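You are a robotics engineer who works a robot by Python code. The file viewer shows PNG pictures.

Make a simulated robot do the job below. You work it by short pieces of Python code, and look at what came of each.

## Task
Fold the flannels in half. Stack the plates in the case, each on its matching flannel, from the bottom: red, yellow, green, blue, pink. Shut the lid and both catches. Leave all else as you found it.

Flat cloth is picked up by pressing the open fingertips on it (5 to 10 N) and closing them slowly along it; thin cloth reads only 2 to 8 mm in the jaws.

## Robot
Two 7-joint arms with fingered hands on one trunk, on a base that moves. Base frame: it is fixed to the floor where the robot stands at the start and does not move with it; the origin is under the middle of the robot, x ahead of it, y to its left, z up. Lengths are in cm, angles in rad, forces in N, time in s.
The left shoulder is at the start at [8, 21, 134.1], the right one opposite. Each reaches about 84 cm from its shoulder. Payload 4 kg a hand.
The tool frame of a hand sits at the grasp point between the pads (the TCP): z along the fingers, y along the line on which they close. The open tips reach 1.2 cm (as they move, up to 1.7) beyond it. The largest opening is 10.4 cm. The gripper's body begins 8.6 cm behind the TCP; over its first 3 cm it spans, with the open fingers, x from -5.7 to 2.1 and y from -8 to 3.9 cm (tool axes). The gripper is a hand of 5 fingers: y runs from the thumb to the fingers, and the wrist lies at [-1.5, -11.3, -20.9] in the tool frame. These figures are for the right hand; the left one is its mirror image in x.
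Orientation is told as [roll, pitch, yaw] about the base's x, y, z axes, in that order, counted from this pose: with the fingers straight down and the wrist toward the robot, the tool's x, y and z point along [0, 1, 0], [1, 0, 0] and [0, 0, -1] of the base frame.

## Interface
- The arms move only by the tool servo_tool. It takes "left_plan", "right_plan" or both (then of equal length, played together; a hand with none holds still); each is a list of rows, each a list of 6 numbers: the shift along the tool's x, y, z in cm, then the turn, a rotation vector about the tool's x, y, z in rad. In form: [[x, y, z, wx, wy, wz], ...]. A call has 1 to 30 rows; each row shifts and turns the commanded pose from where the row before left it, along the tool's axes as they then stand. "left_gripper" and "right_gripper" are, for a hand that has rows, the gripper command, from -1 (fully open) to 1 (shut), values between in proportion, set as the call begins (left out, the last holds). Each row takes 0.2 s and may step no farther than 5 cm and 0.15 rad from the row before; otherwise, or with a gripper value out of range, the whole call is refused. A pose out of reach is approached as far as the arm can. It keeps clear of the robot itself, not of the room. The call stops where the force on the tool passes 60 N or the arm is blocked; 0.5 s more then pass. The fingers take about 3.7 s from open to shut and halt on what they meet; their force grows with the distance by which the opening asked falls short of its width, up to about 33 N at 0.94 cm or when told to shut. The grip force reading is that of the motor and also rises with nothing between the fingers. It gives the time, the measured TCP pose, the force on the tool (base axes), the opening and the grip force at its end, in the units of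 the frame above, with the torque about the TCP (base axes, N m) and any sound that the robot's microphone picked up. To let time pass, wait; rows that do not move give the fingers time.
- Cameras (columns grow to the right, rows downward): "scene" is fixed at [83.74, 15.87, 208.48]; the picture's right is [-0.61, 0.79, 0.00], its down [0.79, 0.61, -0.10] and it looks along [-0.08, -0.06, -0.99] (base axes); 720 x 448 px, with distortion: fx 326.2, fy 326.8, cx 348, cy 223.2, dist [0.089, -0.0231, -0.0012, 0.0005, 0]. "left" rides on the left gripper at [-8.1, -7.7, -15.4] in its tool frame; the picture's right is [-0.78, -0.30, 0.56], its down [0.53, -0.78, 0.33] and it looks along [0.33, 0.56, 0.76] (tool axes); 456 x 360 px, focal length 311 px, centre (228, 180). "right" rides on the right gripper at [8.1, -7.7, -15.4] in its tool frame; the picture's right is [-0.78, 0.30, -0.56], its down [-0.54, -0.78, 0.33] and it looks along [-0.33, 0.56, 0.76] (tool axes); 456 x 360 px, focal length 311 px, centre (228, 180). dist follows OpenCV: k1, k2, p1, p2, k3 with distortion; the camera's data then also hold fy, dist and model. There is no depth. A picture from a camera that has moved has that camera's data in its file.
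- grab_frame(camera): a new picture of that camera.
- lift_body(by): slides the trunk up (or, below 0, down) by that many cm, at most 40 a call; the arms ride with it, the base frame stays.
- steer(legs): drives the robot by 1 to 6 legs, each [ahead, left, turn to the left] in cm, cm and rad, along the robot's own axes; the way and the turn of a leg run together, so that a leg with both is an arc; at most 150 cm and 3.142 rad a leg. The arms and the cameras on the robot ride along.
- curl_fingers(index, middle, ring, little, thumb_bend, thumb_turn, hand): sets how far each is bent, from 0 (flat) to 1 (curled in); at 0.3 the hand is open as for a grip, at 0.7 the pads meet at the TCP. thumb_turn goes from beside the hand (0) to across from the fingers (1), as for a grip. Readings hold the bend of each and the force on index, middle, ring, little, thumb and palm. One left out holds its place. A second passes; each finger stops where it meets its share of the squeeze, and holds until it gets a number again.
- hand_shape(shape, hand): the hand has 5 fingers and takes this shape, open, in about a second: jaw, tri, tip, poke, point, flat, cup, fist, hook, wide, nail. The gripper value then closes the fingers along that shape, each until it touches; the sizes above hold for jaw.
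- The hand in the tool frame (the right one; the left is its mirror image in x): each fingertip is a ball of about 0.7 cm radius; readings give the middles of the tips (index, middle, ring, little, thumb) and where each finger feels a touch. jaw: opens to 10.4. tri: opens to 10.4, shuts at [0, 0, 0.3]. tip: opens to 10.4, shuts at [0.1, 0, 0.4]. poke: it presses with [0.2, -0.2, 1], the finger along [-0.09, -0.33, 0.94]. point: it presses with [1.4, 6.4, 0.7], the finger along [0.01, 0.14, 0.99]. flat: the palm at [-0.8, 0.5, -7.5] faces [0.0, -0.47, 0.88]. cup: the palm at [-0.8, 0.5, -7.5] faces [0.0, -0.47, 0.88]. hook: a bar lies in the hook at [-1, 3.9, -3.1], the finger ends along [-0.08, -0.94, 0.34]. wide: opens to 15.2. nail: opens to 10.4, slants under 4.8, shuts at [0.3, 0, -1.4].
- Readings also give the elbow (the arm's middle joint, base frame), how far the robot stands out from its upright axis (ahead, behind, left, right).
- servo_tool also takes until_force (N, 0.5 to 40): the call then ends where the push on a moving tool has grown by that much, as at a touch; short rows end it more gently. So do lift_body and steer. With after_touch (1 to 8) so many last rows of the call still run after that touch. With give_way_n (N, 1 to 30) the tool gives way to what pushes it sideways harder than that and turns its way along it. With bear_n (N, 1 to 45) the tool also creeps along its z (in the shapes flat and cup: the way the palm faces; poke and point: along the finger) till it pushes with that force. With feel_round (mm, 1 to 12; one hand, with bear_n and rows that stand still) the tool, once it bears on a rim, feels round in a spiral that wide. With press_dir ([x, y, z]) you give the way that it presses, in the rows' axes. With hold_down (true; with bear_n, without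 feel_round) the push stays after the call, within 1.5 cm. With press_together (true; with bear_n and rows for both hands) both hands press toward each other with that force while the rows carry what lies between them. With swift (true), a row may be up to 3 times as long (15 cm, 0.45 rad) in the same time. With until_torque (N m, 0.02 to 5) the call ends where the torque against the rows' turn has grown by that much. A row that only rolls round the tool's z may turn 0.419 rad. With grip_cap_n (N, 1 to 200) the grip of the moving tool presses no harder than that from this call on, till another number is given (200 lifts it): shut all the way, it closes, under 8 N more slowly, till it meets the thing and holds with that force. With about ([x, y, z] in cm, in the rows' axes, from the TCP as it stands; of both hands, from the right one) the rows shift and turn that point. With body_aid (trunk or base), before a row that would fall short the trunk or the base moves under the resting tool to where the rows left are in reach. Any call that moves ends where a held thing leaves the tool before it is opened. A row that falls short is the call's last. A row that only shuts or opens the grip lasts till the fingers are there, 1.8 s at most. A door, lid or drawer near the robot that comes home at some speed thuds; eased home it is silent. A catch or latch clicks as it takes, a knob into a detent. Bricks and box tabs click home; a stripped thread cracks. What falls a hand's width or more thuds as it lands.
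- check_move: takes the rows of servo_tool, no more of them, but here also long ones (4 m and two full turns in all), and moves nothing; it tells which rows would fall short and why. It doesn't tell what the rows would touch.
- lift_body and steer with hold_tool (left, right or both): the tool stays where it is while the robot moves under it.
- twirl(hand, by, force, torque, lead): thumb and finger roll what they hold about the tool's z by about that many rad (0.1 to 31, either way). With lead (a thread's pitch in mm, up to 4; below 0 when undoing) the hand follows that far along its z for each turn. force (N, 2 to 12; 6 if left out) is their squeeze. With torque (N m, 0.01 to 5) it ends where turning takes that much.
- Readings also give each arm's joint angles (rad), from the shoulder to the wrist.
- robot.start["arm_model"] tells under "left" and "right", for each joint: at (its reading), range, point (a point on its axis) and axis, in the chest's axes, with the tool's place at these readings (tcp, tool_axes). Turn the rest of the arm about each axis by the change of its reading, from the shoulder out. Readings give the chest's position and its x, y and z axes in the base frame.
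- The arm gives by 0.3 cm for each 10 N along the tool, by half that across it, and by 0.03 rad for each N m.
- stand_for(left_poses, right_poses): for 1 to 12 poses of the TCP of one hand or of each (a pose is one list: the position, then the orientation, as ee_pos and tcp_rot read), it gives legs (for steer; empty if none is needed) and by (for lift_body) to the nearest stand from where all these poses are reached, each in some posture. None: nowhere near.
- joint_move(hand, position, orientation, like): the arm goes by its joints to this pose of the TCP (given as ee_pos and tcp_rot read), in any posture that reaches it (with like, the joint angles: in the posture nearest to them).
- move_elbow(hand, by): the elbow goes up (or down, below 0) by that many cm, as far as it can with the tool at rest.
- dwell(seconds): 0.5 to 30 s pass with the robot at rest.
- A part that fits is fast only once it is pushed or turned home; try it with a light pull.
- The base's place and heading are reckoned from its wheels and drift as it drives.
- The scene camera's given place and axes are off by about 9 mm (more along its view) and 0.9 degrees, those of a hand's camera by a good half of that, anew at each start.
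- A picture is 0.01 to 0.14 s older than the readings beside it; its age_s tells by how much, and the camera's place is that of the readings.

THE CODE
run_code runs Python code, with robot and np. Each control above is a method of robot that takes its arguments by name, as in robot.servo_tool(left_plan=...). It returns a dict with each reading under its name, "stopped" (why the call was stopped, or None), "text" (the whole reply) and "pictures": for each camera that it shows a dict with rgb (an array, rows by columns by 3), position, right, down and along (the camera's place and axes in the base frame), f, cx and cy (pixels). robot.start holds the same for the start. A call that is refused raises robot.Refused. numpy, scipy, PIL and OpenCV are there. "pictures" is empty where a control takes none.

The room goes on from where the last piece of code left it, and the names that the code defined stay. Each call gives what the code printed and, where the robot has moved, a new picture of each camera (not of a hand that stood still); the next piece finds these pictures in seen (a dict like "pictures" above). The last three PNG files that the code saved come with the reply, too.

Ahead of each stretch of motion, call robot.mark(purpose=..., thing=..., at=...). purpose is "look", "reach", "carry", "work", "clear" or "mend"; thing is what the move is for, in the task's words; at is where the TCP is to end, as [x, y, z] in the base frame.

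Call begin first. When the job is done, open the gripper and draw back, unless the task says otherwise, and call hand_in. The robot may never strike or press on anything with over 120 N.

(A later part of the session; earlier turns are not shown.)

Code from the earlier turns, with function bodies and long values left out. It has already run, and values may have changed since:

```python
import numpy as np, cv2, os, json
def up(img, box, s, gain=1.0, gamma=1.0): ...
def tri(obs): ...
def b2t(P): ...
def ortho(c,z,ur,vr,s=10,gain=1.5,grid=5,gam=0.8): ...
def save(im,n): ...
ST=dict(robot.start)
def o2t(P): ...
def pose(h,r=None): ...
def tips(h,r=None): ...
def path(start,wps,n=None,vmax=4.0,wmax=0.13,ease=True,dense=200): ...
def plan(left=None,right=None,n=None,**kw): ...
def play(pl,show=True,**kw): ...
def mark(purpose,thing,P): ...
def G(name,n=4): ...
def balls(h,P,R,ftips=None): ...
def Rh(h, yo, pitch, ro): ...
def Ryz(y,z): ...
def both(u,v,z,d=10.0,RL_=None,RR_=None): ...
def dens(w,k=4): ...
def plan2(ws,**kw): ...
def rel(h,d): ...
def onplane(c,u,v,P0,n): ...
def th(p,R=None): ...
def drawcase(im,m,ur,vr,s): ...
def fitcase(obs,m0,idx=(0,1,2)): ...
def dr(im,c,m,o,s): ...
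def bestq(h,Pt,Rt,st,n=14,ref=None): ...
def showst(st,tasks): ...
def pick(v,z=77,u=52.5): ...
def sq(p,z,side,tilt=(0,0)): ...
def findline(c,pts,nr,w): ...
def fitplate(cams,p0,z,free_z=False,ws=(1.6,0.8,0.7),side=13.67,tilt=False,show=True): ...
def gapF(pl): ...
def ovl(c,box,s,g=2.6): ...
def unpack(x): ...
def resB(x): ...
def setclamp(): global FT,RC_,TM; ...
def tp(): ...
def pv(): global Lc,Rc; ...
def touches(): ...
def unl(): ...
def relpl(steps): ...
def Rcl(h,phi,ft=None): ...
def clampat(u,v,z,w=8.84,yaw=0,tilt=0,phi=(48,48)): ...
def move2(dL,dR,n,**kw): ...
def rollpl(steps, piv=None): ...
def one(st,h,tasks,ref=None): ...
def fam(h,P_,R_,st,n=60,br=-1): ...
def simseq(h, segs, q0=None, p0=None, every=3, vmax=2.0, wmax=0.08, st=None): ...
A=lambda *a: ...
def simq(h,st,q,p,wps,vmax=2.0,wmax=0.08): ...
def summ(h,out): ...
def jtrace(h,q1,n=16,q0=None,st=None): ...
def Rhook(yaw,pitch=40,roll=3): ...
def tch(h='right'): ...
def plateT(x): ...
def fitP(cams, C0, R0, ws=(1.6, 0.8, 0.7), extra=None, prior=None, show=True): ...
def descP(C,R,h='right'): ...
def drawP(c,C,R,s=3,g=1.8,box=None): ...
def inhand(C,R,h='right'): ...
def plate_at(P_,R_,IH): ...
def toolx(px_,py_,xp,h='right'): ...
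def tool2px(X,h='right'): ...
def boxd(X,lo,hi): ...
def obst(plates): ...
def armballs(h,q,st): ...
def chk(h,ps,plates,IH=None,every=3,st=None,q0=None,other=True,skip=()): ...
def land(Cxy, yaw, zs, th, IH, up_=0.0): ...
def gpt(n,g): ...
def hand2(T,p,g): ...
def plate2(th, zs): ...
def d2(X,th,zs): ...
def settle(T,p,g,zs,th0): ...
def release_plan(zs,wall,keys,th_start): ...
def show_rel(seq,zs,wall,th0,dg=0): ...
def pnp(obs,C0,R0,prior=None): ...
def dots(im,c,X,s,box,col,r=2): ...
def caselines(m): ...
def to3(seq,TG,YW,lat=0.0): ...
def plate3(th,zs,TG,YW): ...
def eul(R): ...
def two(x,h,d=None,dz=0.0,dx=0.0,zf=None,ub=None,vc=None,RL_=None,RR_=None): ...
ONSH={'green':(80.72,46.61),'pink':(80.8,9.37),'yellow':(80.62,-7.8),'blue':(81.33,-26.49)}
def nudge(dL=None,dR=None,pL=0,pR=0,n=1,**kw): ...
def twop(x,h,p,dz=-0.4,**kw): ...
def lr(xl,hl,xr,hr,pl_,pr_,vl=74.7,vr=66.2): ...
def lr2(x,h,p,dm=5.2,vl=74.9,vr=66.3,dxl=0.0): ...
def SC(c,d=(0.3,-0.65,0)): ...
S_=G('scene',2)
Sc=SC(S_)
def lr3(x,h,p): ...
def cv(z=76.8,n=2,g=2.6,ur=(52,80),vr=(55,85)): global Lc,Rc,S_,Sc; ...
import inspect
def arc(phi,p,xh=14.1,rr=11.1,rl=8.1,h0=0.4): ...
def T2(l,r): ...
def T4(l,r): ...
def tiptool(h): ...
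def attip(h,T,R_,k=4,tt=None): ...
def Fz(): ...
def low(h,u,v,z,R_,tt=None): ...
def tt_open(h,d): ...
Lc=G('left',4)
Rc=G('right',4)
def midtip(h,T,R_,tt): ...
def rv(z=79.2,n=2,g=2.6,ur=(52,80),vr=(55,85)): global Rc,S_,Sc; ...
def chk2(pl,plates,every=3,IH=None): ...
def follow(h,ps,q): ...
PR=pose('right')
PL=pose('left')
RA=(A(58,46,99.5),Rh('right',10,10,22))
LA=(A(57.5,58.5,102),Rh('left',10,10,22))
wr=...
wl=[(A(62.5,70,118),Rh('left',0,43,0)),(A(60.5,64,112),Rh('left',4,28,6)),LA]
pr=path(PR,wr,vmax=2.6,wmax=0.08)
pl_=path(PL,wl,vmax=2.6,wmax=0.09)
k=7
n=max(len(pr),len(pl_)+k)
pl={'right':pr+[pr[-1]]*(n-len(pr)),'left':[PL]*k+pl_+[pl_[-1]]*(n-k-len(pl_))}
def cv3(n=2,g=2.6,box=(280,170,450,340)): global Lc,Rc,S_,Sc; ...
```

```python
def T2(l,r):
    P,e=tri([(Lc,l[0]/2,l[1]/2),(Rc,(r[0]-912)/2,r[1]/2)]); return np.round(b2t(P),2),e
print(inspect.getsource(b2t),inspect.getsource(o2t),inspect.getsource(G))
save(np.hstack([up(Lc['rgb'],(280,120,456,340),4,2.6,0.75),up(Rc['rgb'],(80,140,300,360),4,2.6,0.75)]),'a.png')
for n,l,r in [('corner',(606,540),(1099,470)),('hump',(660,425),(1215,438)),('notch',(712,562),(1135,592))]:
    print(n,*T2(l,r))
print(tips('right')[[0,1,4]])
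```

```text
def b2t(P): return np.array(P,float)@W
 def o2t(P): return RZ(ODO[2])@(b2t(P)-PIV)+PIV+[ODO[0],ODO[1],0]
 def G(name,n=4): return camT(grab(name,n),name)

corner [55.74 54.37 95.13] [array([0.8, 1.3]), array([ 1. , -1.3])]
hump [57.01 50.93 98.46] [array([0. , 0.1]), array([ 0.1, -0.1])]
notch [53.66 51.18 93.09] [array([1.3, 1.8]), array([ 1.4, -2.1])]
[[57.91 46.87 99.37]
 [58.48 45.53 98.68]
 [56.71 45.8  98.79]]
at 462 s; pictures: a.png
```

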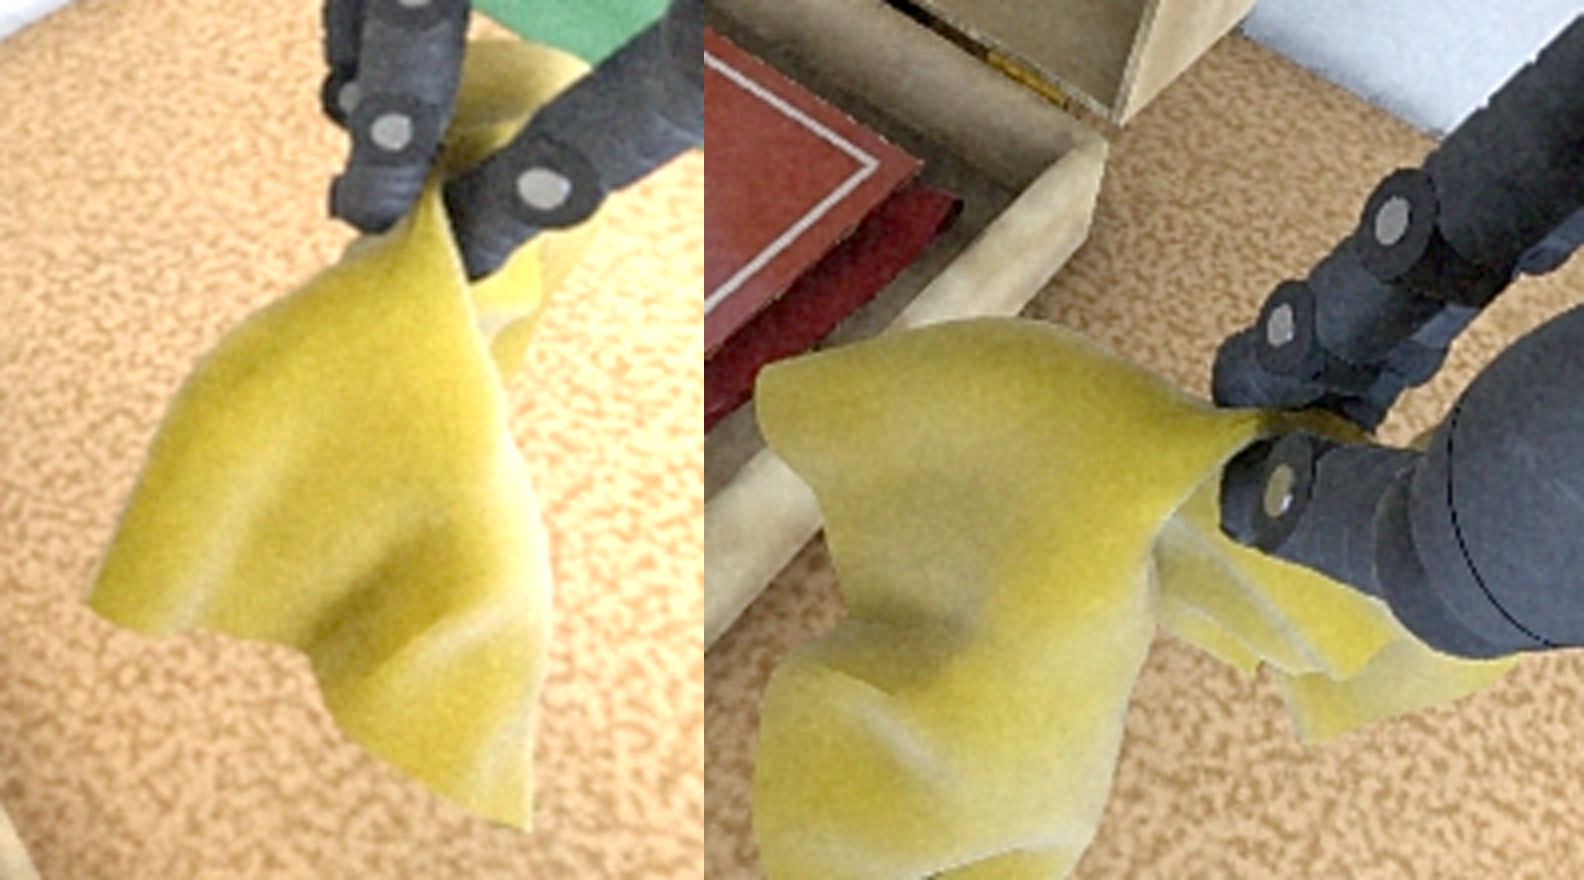

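```python
def dist2(L,R_):
    Ab=balls('left',*L); Bb=balls('right',*R_)
    return min(np.linalg.norm(a-b)-ra-rb for a,ra in Ab for b,rb in Bb), max(a[1]+ra for a,ra in Ab)
res=[]
for yl in(0,4):
 for rl in(6,10):
  for pl_ in(0,10,20):
   for yr in(6,14,22):
    for rr in(18,24,30):
     for pr_ in(0,10,20,30):
        d,mv=dist2((A(70,76.4,82),Rh('left',yl,pl_,rl)),(A(70,68.4,82),Rh('right',yr,pr_,rr)))
        if d>1.0 and mv<87.6: res.append((rr+rl+0.7*yr+0.5*abs(pl_-pr_),round(d,1),round(mv,1),yl,pl_,rl,yr,pr_,rr))
for x in sorted(res)[:14]: print(x)
Tg=A(55.74,54.37,95.13)+1.8*A(.256,-.694,.672)+1.3*A(-.5,-.69,-.52); print(Tg)
for o in[(0,0,45),(8,-5,45),(10,5,40),(0,-10,45)]:
    L=(Tg-Rh('left',*o)[:,2]*0.3,Rh('left',*o)); q,e=follow('left',path(pose('left'),[L],vmax=2,wmax=.06),np.array(ST['left_joint angles']))
    print(o,dist2(L,pose('right')),np.round(q,1),round(e,3),np.round(L[1][:,1],2))
```

```text
(38.2, np.float64(1.6), np.float64(86.1), 4, 0, 6, 6, 20, 18)
(38.2, np.float64(1.7), np.float64(86.3), 4, 10, 6, 6, 30, 18)
(38.2, np.float64(1.9), np.float64(85.3), 0, 10, 6, 6, 30, 18)
(38.2, np.float64(2.0), np.float64(85.3), 0, 0, 6, 6, 20, 18)
(38.2, np.float64(2.4), np.float64(85.3), 0, 20, 6, 6, 0, 18)
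(38.2, np.float64(2.7), np.float64(86.5), 4, 20, 6, 6, 0, 18)
(42.2, np.float64(2.2), np.float64(87.5), 4, 0, 10, 6, 20, 18)
(42.2, np.float64(2.3), np.float64(86.7), 0, 0, 10, 6, 20, 18)
(42.2, np.float64(2.3), np.float64(86.7), 0, 20, 10, 6, 0, 18)
(42.2, np.float64(2.4), np.float64(86.7), 0, 10, 10, 6, 30, 18)
(43.2, np.float64(4.6), np.float64(86.1), 4, 0, 6, 6, 30, 18)
(43.2, np.float64(4.9), np.float64(85.3), 0, 0, 6, 6, 30, 18)
(43.8, np.float64(2.3), np.float64(85.3), 0, 20, 6, 14, 0, 18)
(43.8, np.float64(2.3), np.float64(86.1), 4, 0, 6, 14, 20, 18)
[55.55 52.22 95.66]
(0, 0, 45) (np.float64(3.717393802768231), np.float64(73.47512393293464)) [ 0.7  0.1 -0.5  2.1  0.8 -1.5  0.2] 0.0 [1. 0. 0.]
(8, -5, 45) (np.float64(3.5290586268210946), np.float64(74.71661790975338)) [ 0.6  0.2 -0.5  2.   0.9 -1.6  0.3] 0.0 [ 0.99 -0.14 -0.09]
(10, 5, 40) (np.float64(3.1395914745265365), np.float64(74.16143145776802)) [ 0.7  0.1 -0.5  2.   0.9 -1.5  0. ] 0.0 [ 0.98 -0.17  0.09]
(0, -10, 45) (np.float64(4.025733410083954), np.float64(73.47512393293464)) [ 0.6  0.2 -0.5  2.   0.8 -1.6  0.4] 0.0 [ 0.98  0.   -0.17]
at 462 s; pictures: none, as the robot has not moved
```

```python
Rg=Rh('left',10,-10,45); z_=Rg[:,2]
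wl=[(Tg-6*z_,Rh('left',10,-3,38)),(Tg-3.5*z_,Rg),(Tg-0.3*z_,Rg)]
pl=plan(left=wl,vmax=1.3,wmax=0.09)
if chk2(pl,ONSH,every=4)>1.5:
    mark('reach','yellow flannel',wl[-1][0])
    r=play(pl); cv3(); print(tips('left')[[0,1,4]])
```

```text
0  l [ 57.5  58.3 101.9] q[ 0.7  0.4 -0.5  2.1  0.8 -1.7  0.1] 7.3 lever#22 | apart 8.8
 4  l [ 57.1  56.4 100. ] q[ 0.6  0.4 -0.5  2.   1.  -1.7  0.3] 6.4 lever#22 | apart 6.5
 8  l [55.9 53.3 96.8] q[ 0.6  0.4 -0.5  1.9  1.  -1.7  0.3] 7.8 lever#23 | apart 3.9
10  l [55.6 52.4 95.9] q[ 0.6  0.3 -0.5  1.9  0.9 -1.7  0.3] 8.6 lever#23 | apart 3.6
t 464.4 stopped None stand [ 16.81  39.08   8.35 121.85]
  | left joints allow a turn about the tool's z of: [3.142, -2.967]
  | stops so far: 2, the hardest at 64 N
  left tcp [55.63 52.35 95.93] F [ 0.67 -3.05  0.4 ] gap 4.69 ff [0.1, 0.1, 0.0, 0.0, 0.0, 0.0] el [26.23 66.55 92.7 ] q [ 0.62  0.3  -0.53  1.93  0.96 -1.71  0.32]
[[58.41 51.02 95.77]
 [58.55 52.13 94.55]
 [52.53 52.62 96.3 ]]
at 464 s; pictures: scene, left, b.png, c.png
```

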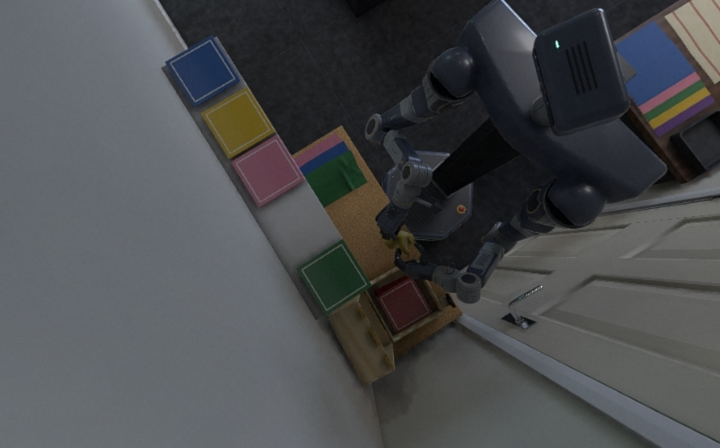

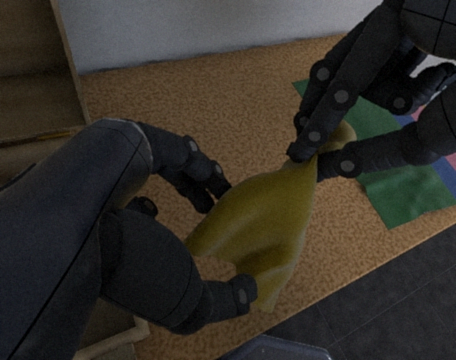

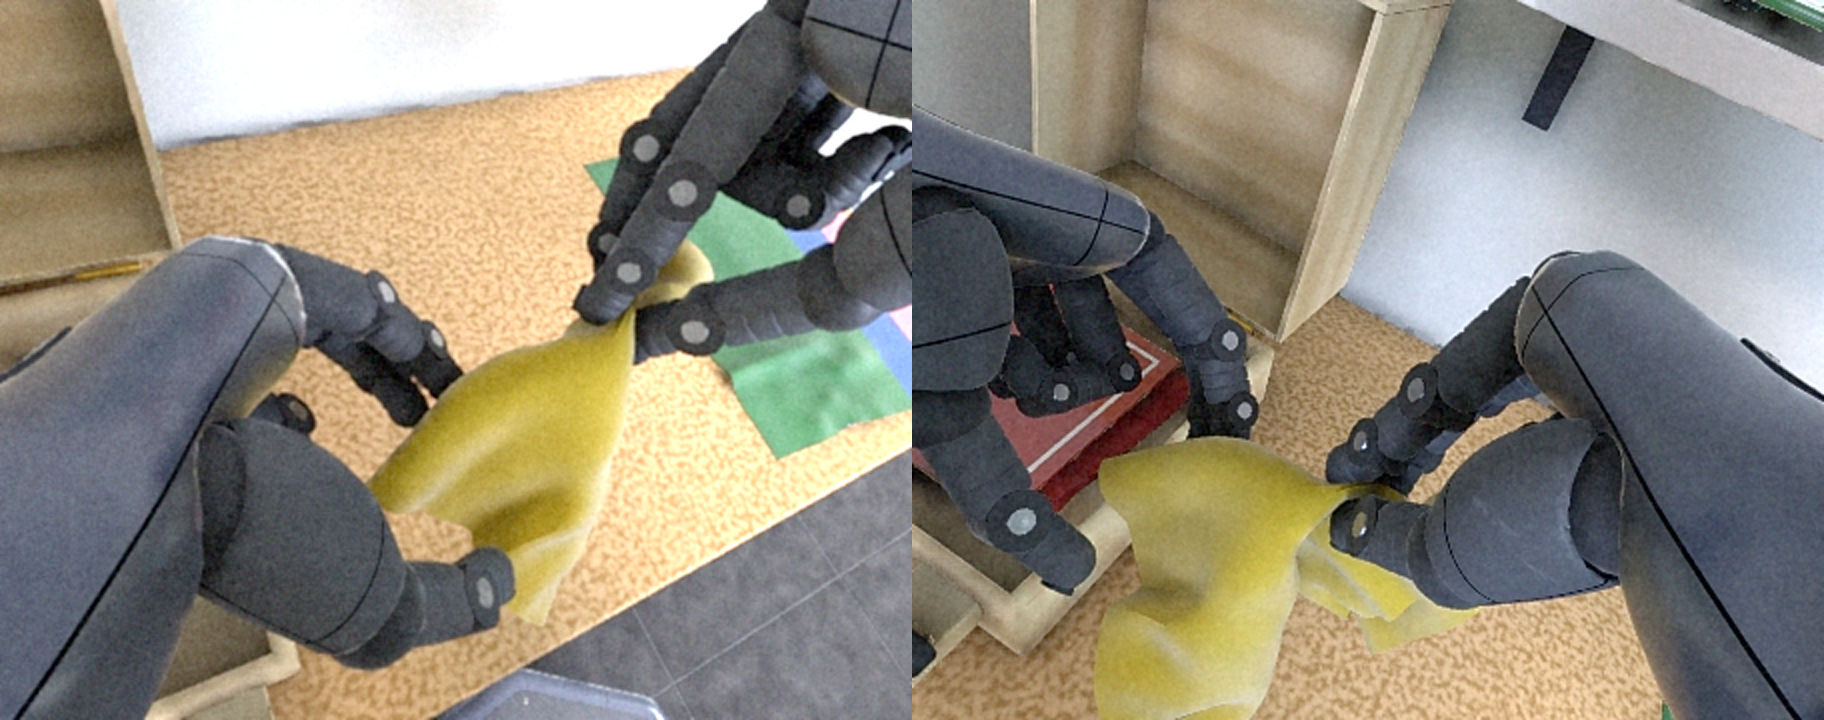

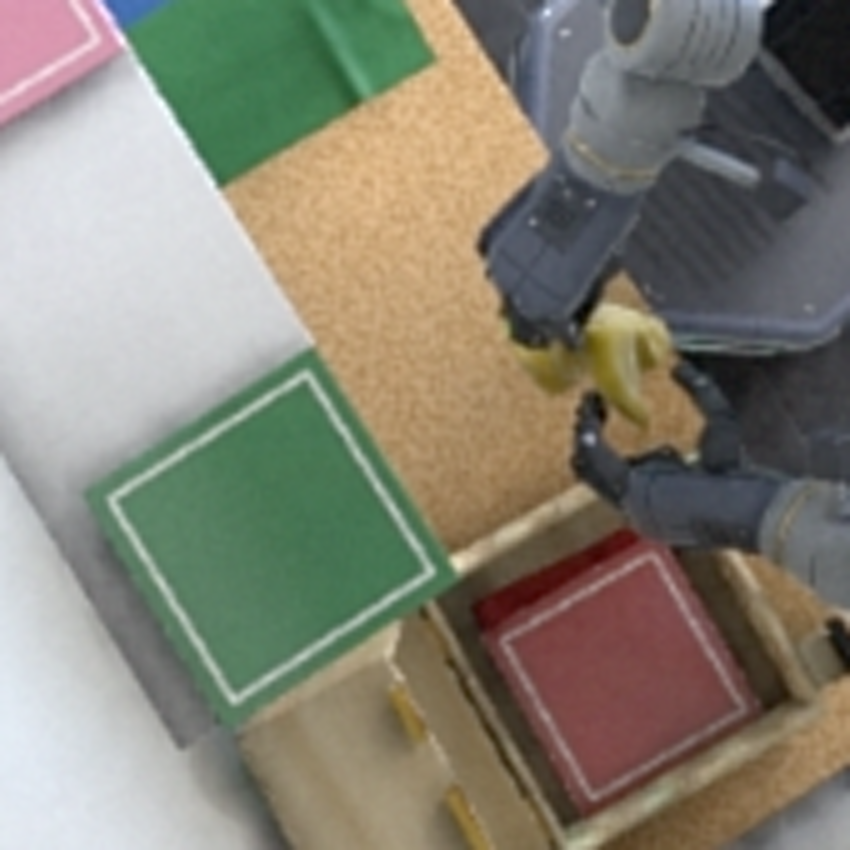

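```python
r=nudge((0,0,0),None,0,0,n=9,left_gripper=1.0,grip_cap_n=14)
PL=pose('left'); PR=pose('right')
wl=[(A(56.6,53.0,97.6),Rh('left',8,-5,34)),(A(57.9,53.7,99.2),Rh('left',3,0,16))]
wr=[(PR[0],Rh('right',6,24,17))]
pl=plan(left=wl,right=wr,vmax=1.3,wmax=0.09)
if chk2(pl,ONSH,every=4)>1.2:
    mark('mend','yellow flannel',wl[-1][0])
    r=play(pl); cv3(); print(tips('left')[[0,1,4]],tips('right')[[0,1,4]])
```

```text
t 469.1 stopped None stand [ 16.81  39.08   8.35 121.85]
  | left joints allow a turn about the tool's z of: [3.142, -2.967]
  | stops so far: 2, the hardest at 64 N
  left tcp [55.61 52.41 95.83] F [ 0.64 -3.28  0.8 ] gap 0.0 ff [0.1, 0.1, 0.0, 0.0, 0.0, 0.1] el [26.13 66.51 92.7 ] q [ 0.62  0.3  -0.53  1.93  0.95 -1.71  0.32]
 0  l [55.7 52.5 96.1] q[ 0.6  0.3 -0.5  1.9  0.9 -1.7  0.3] 8.6 lever#23 r [58.  45.9 99.3] q[ 0.5  0.5 -1.3  2.2  0.1 -1.5  1. ] 10.7 shelf#6 | apart 3.9
 4  l [57.  53.2 98.2] q[ 0.5  0.4 -0.6  2.   0.7 -1.7  0.4] 9.5 lever#21 r [58.  45.9 99.3] q[ 0.5  0.4 -1.4  2.2 -0.2 -1.5  1. ] 11.6 shelf#6 | apart 3.6
 8  l [57.9 53.7 99.2] q[ 0.5  0.5 -0.7  2.1  0.5 -1.8  0.5] 8.6 lever#17 r [58.  45.9 99.3] q[ 0.6  0.4 -1.5  2.2 -0.4 -1.4  1.1] 12.3 shelf#6 | apart 3.9
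t 471.4 stopped None stand [ 16.81  39.08   8.35 121.93]
  | left joints allow a turn about the tool's z of: [3.84, -0.524]
  | right joints allow a turn about the tool's z of: [0.698, -1.396]
  | stops so far: 2, the hardest at 64 N
  left tcp [57.9  53.69 99.23] F [ 0.75 -3.87 -1.7 ] gap 0.0 ff [0.0, 0.1, 0.0, 0.0, 0.0, 0.0] el [30.86 69.01 94.5 ] q [ 0.48  0.47 -0.7   2.15  0.48 -1.76  0.45]
  right tcp [57.99 45.91 99.36] F [1.53 1.08 0.8 ] gap 0.0 ff [0.0, 0.0, 0.0, 0.1, 0.1, 0.0] el [37.93 12.77 94.4 ] q [ 0.55  0.41 -1.53  2.22 -0.39 -1.47  1.11]
[[58.16 52.73 99.11]
 [58.22 54.22 98.38]
 [56.96 53.66 98.88]] [[58.   46.87 99.31]
 [58.58 45.44 98.84]
 [56.87 45.88 98.5 ]]
at 472 s; pictures: scene, right, left, b.png, c.png
```

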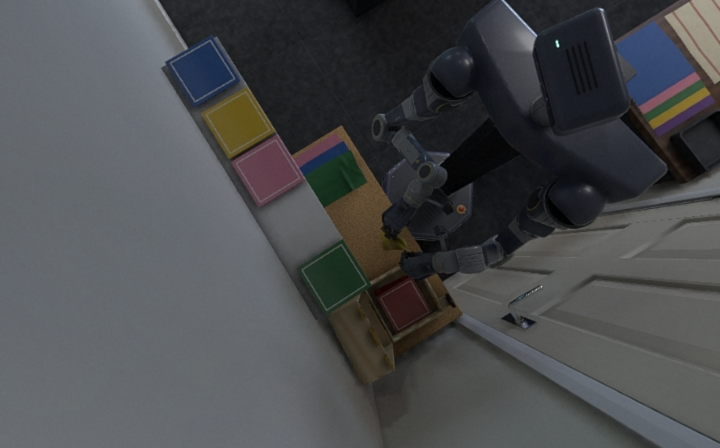

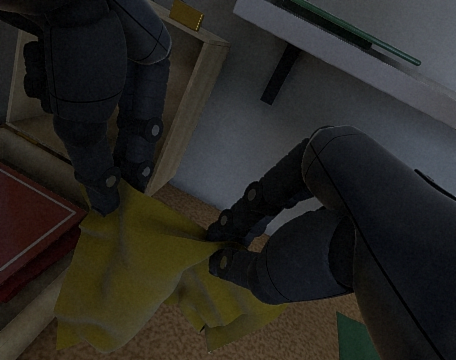

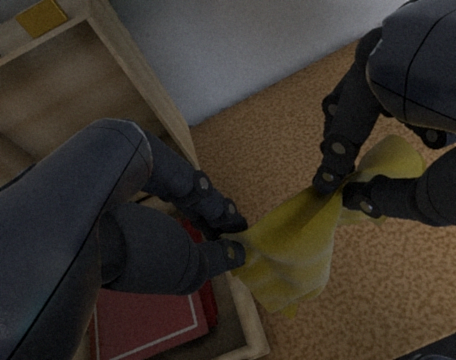

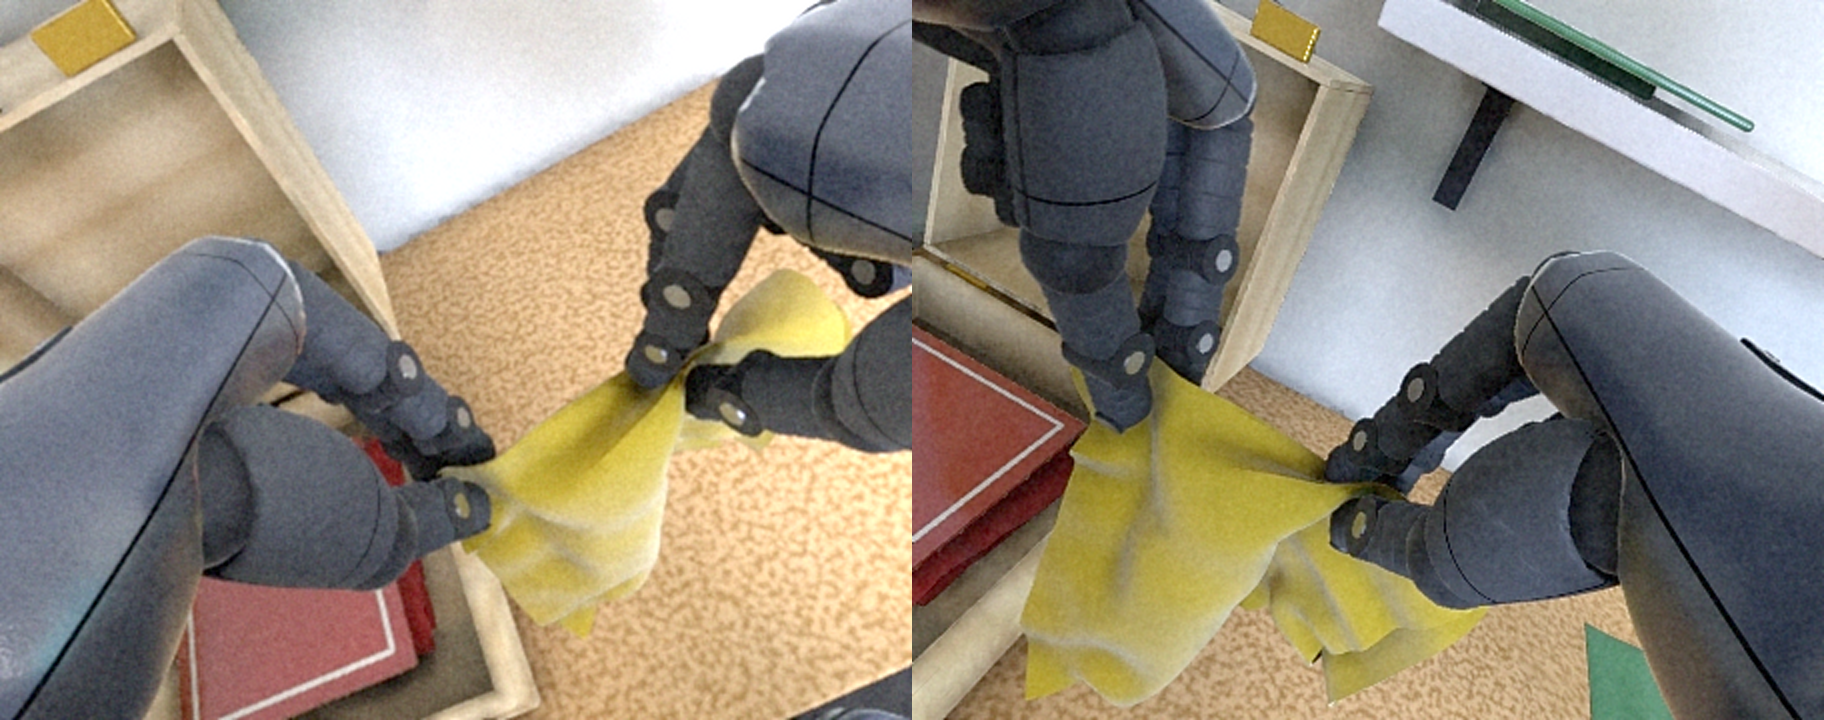

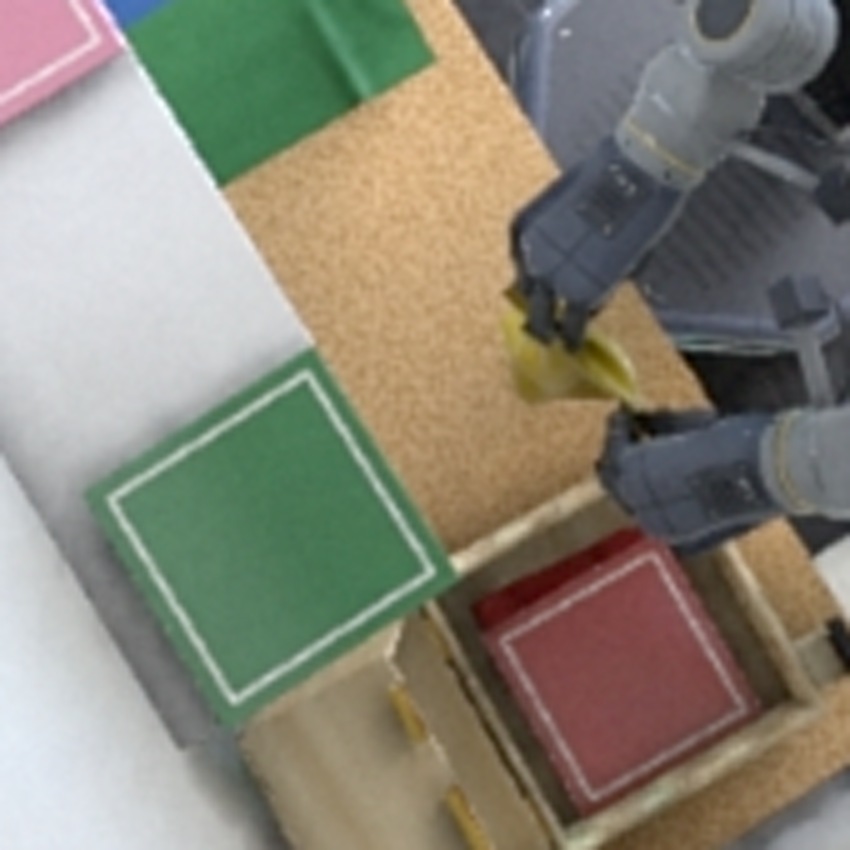

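```python
PL=pose('left'); PR=pose('right')
r=nudge(None,(0,0,0),0,0,n=3,right_gripper=0.1,show=False)
wr=[(PR[0]-2.5*PR[1][:,2],PR[1]),(A(57,38.5,102),Rh('right',8,12,30))]
wl=[(PL[0]+A(0,0,1.5),Rh('left',5,4,38))]
pl=plan(left=wl,right=wr,vmax=1.6,wmax=0.07)
if chk2(pl,ONSH,every=4)>1.2:
    mark('mend','yellow flannel',wr[-1][0])
    r=play(pl); cv3()
```

```text
0  l [57.9 53.8 99.3] q[ 0.5  0.5 -0.7  2.1  0.5 -1.7  0.4] 8.9 lever#17 r [57.8 45.8 99.8] q[ 0.6  0.4 -1.5  2.2 -0.4 -1.5  1.1] 12.3 shelf#6 | apart 4.2
 4  l [ 57.9  53.7 100.1] q[ 0.6  0.4 -0.6  2.1  0.7 -1.6  0.4] 9.6 lever#21 r [ 57.   42.9 101.9] q[ 0.7  0.4 -1.4  2.3 -0.1 -1.5  1. ] 12.1 shelf#6 | apart 7.2
 8  l [ 57.9  53.7 100.7] q[ 0.6  0.3 -0.5  2.1  0.9 -1.6  0.3] 9.1 lever#22 r [ 57.   38.5 102. ] q[ 1.1  0.4 -1.4  2.4  0.4 -1.4  0.8] 11.3 shelf#6 | apart 11.1
t 476.1 stopped None stand [ 16.81  39.08   8.35 121.83]
  | left joints allow a turn about the tool's z of: [3.491, -2.967]
  | right joints allow a turn about the tool's z of: [0.698, -4.363]
  | stops so far: 2, the hardest at 64 N
  left tcp [ 57.9   53.67 100.72] F [ 2.96 -2.34 -1.1 ] gap 0.0 ff [0.0, 0.1, 0.0, 0.0, 0.1, 0.0] el [26.97 67.14 92.9 ] q [ 0.61  0.33 -0.51  2.08  0.88 -1.61  0.3 ]
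  right tcp [ 56.98  38.43 102.06] F [0.67 1.09 0.1 ] gap 4.73 ff [0.0, 0.1, 0.1, 0.1, 0.0, 0.1] el [31.89  9.78 93.6 ] q [ 1.12  0.35 -1.43  2.41  0.34 -1.42  0.77]
at 478 s; pictures: scene, right, left, b.png, c.png
```

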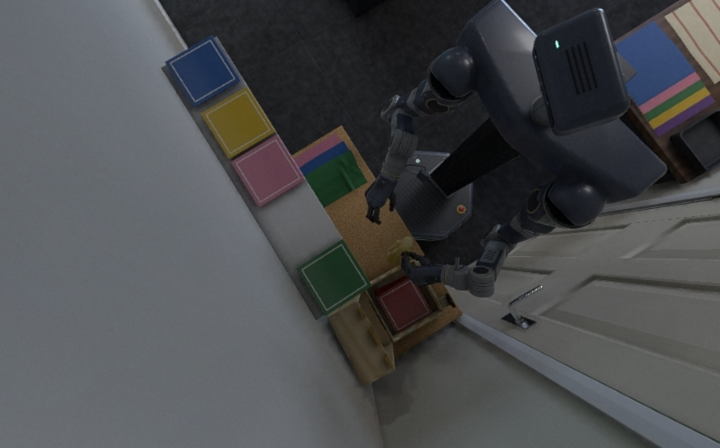

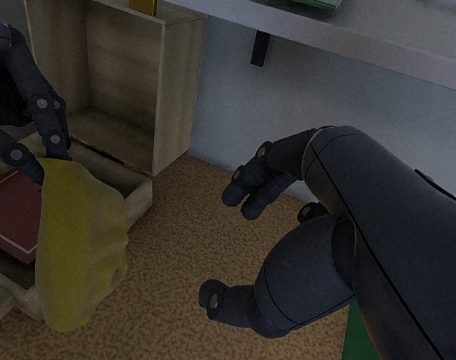

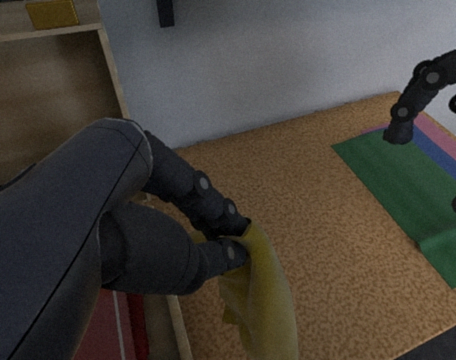

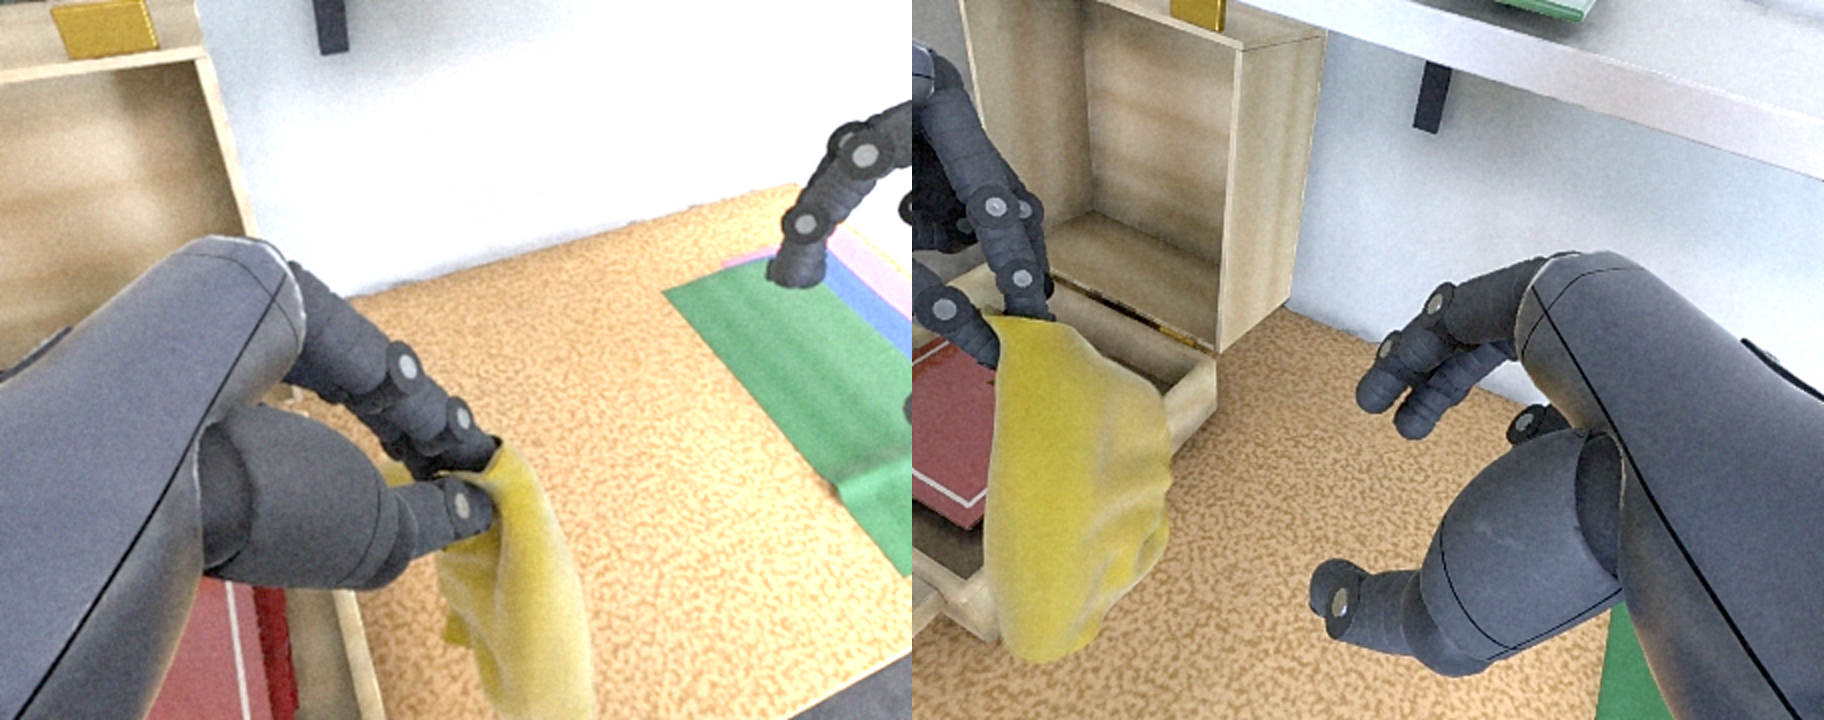

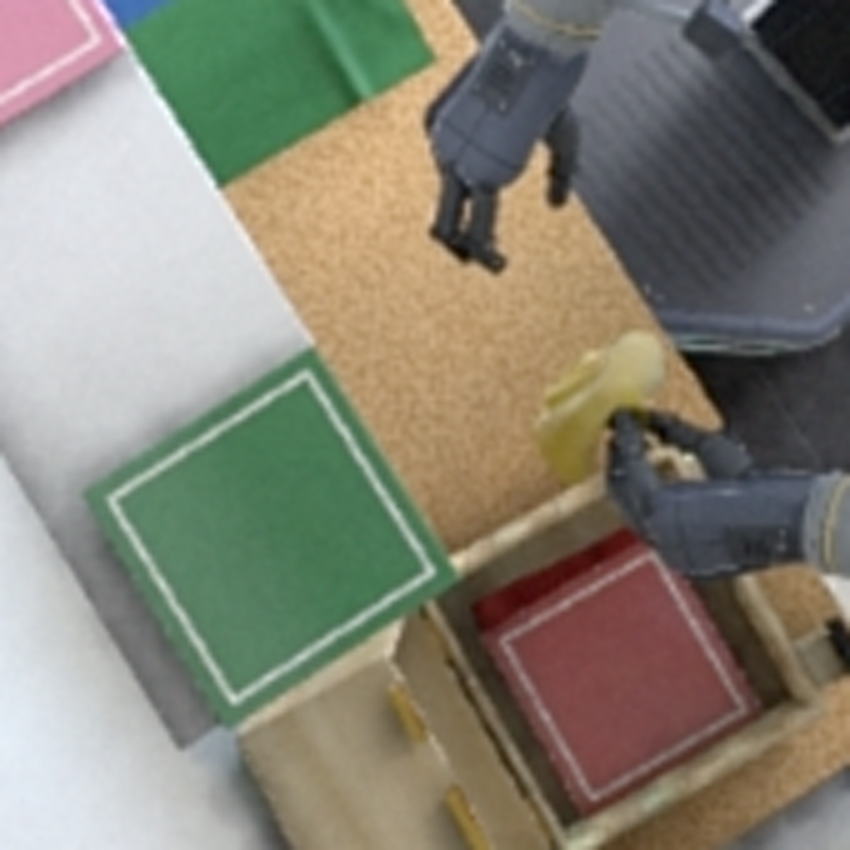

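```python
Lc=G('left',4); Rc=G('right',4); S_=G('scene',4); Sc=SC(S_)
save(np.hstack([up(Lc['rgb'],(170,190,330,360),5,2.6,0.9),up(Rc['rgb'],(10,140,170,350),4,2.6,0.9)[:850] if False else np.pad(up(Rc['rgb'],(10,140,170,350),4,2.6,0.9),((0,10),(0,0),(0,0)))]),'a.png')
save(ortho(Sc,92,(44,68),(42,66),30,2.4),'c.png')
```

```text
at 478 s; pictures: a.png, c.png
```

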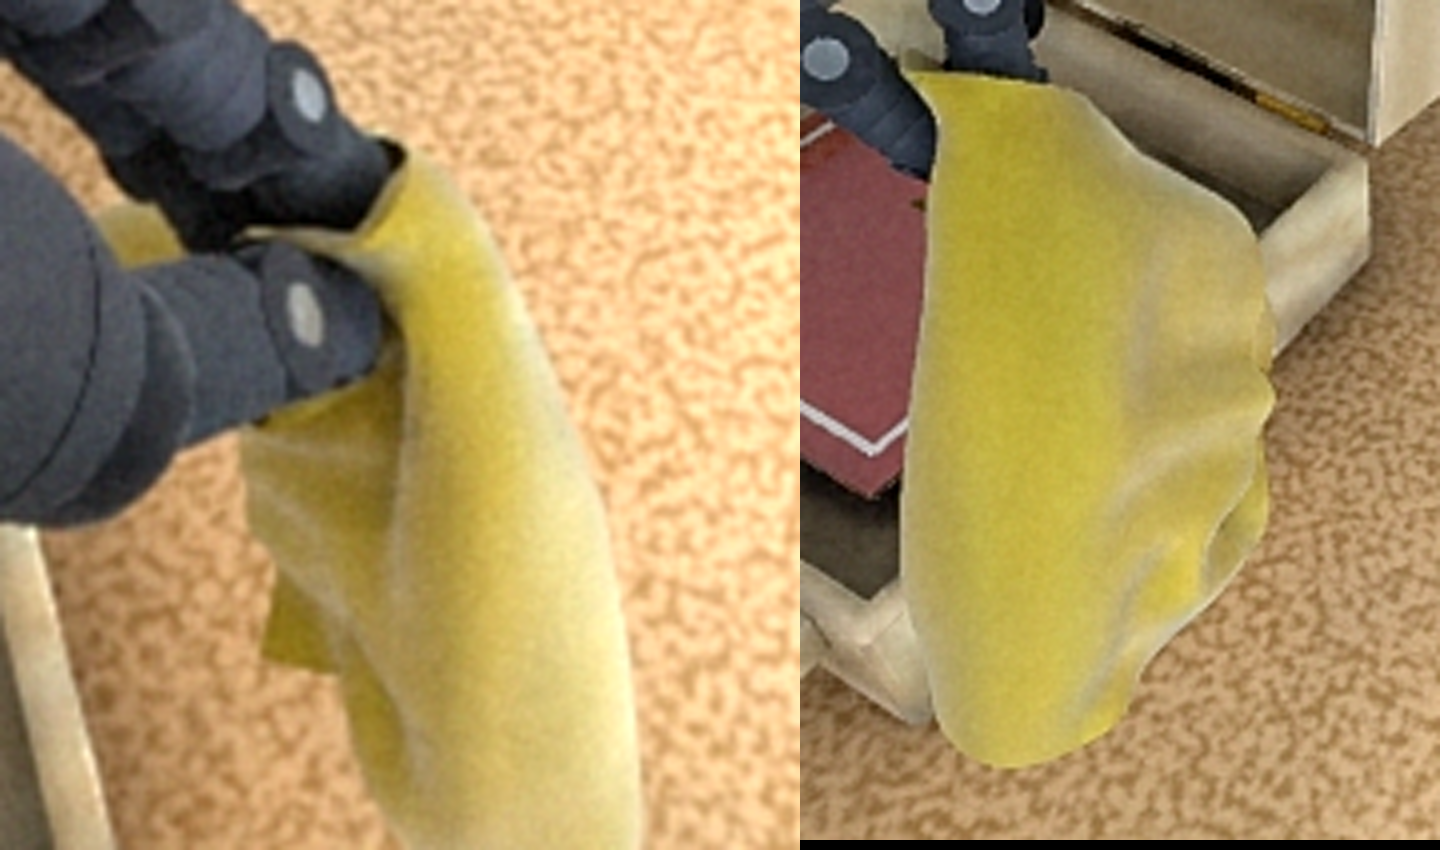

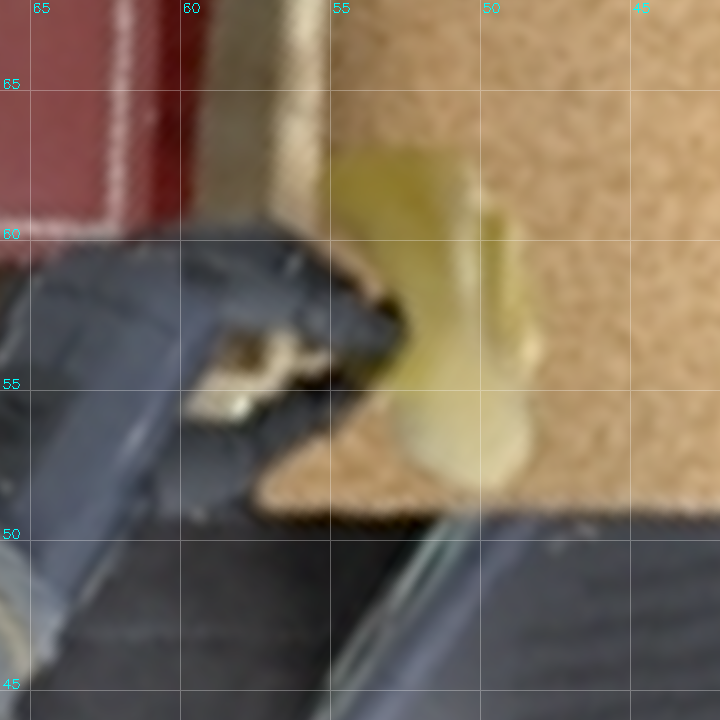

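```python
for Lp,Rp_ in[((A(58.5,56,102),Rh('left',0,12,-25)),(A(58,39,96.5),Rh('right',4,8,55))),((A(58.5,58,102),Rh('left',0,18,-28)),(A(58,41,96.5),Rh('right',4,5,55)))]:
    pl=plan(left=[Lp],right=[Rp_],vmax=1.6,wmax=0.1)
    print(chk2(pl,ONSH,every=4))
```

```text
0  l [ 57.9  53.7 100.8] q[ 0.6  0.4 -0.5  2.1  0.8 -1.6  0.3] 9.2 lever#22 r [ 57.   38.4 101.9] q[ 1.2  0.3 -1.4  2.4  0.4 -1.4  0.7] 11.3 shelf#6 | apart 11.1
 4  l [ 58.1  54.4 101.2] q[ 0.5  0.5 -0.7  2.2  0.5 -1.7  0.4] 9.0 lever#17 r [ 57.3  38.6 100.2] q[ 1.7  0.3 -1.8  2.3  0.5 -1.2  0.6] 11.3 shelf#6 | apart 11.6
 8  l [ 58.3  55.2 101.6] q[ 0.4  0.6 -0.9  2.2  0.1 -1.9  0.5] 8.0 lever#18 r [57.7 38.8 98.4] q[ 1.9  0.4 -2.   2.3  0.7 -0.9  0.7] 11.9 shelf#6 | apart 10.1
12  l [ 58.5  55.9 102. ] q[ 0.2  0.7 -1.1  2.1 -0.3 -2.   0.4] ERR 8.0 lever#18 r [58.  39.  96.7] q[ 1.9  0.5 -2.1  2.2  0.9 -0.7  0.7] 12.9 shelf#6 | apart 7.7
13  l [ 58.5  56.  102. ] q[ 0.2  0.6 -1.   2.1 -0.3 -2.   0.4] 9.1 lever#18 r [58.  39.  96.5] q[ 1.9  0.6 -2.1  2.1  0.9 -0.7  0.6] 13.0 shelf#6 | apart 7.5
-9
 0  l [ 57.9  53.8 100.8] q[ 0.6  0.4 -0.5  2.1  0.8 -1.6  0.3] 9.2 lever#22 r [ 57.   38.5 101.9] q[ 1.2  0.3 -1.4  2.4  0.4 -1.4  0.7] 11.3 shelf#6 | apart 11.1
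 4  l [ 58.1  55.1 101.2] q[ 0.5  0.4 -0.7  2.2  0.4 -1.7  0.4] 9.5 lever#17 r [ 57.3  39.3 100.2] q[ 1.6  0.2 -1.8  2.3  0.5 -1.3  0.6] 11.3 shelf#6 | apart 11.6
 8  l [ 58.3  56.5 101.6] q[ 0.4  0.5 -0.9  2.3 -0.  -1.8  0.4] 8.9 lever#17 r [57.7 40.1 98.4] q[ 1.8  0.3 -2.   2.2  0.6 -1.   0.7] 11.8 shelf#6 | apart 9.3
12  l [ 58.5  57.9 102. ] q[ 0.3  0.5 -1.1  2.2 -0.5 -1.9  0.4] 8.6 lever#17 r [58.  40.9 96.7] q[ 1.9  0.4 -2.1  2.2  0.8 -0.8  0.7] 12.8 shelf#6 | apart 7.3
13  l [ 58.5  58.  102. ] q[ 0.3  0.5 -1.2  2.2 -0.5 -1.9  0.4] 8.5 lever#17 r [58.  41.  96.5] q[ 1.9  0.4 -2.1  2.1  0.8 -0.8  0.7] 12.9 shelf#6 | apart 7.2
7.241297354401699
at 478 s; pictures: none, as the robot has not moved
```

```python
PL=pose('left'); PR=pose('right')
Lp,Rp_=(A(62,67,103.5),Rh('left',0,22,-28)),(A(61.5,50,98),Rh('right',6,5,50))
pl=plan(left=[(A(59,56.5,103),Rh('left',3,10,20)),Lp],right=[(A(58.5,42,101.5),Rh('right',8,10,32)),Rp_],vmax=1.6,wmax=0.1)
print(chk2(pl,ONSH,every=3))
```

```text
0  l [ 58.   53.9 101. ] q[ 0.6  0.4 -0.5  2.1  0.8 -1.6  0.3] 9.0 lever#22 r [ 57.1  38.7 102. ] q[ 1.1  0.4 -1.4  2.4  0.4 -1.4  0.8] 11.1 shelf#6 | apart 10.9
 3  l [ 58.8  56.  102.9] q[ 0.6  0.5 -0.6  2.2  0.7 -1.7  0.3] 8.7 lever#21 r [ 58.2  41.2 101.7] q[ 0.9  0.4 -1.3  2.3  0.4 -1.4  0.9] 10.0 shelf#6 | apart 10.5
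 6  l [ 59.7  58.8 103.2] q[ 0.6  0.5 -0.7  2.2  0.4 -1.7  0.3] 7.9 lever#17 r [ 59.3  44.  101. ] q[ 0.8  0.4 -1.3  2.2  0.4 -1.3  0.9] 9.0 shelf#6 | apart 9.2
 9  l [ 60.7  62.  103.4] q[ 0.6  0.5 -0.8  2.2  0.1 -1.7  0.3] 7.5 lever#17 r [60.3 46.6 99.9] q[ 0.8  0.4 -1.3  2.1  0.4 -1.2  1. ] 8.5 shelf#6 | apart 7.0
12  l [ 61.6  65.6 103.5] q[ 0.6  0.5 -1.   2.2 -0.2 -1.6  0.2] 7.7 lever#17 r [61.2 49.1 98.6] q[ 0.8  0.4 -1.3  2.   0.4 -1.   1. ] 8.6 shelf#6 | apart 6.4
14  l [ 62.   67.  103.5] q[ 0.6  0.4 -1.   2.2 -0.3 -1.6  0.1] 8.0 lever#17 r [61.5 50.  98. ] q[ 0.8  0.3 -1.3  2.   0.4 -1.   1. ] 8.8 shelf#6 | apart 6.7
6.3973535319558446
at 478 s; pictures: none, as the robot has not moved
```

```python
mark('mend','yellow flannel',Rp_[0])
r=play(pl); cv3(box=(330,220,460,350)); save(ortho(Sc,94,(50,74),(52,80),25,2.4),'c.png')
```

```text
t 481.1 stopped None stand [ 16.81  39.08   8.35 121.87]
  | left joints allow a turn about the tool's z of: [4.363, -3.491]
  | right joints allow a turn about the tool's z of: [2.094, -0.698]
  | stops so far: 2, the hardest at 64 N
  left tcp [ 61.99  67.07 103.51] F [-0.91 -3.4   0.3 ] gap 0.0 ff [0.0, 0.1, 0.0, 0.0, 0.0, 0.1] el [28.44 70.35 94.2 ] q [ 0.67  0.43 -1.04  2.23 -0.34 -1.55  0.13]
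  right tcp [61.48 50.12 97.94] F [ 0.25  1.37 -0.9 ] gap 4.73 ff [0.0, 0.1, 0.0, 0.0, 0.0, 0.0] el [34.01 12.7  93.2 ] q [ 0.75  0.32 -1.27  2.    0.39 -0.97  0.99]
at 484 s; pictures: scene, right, left, b.png, c.png
```

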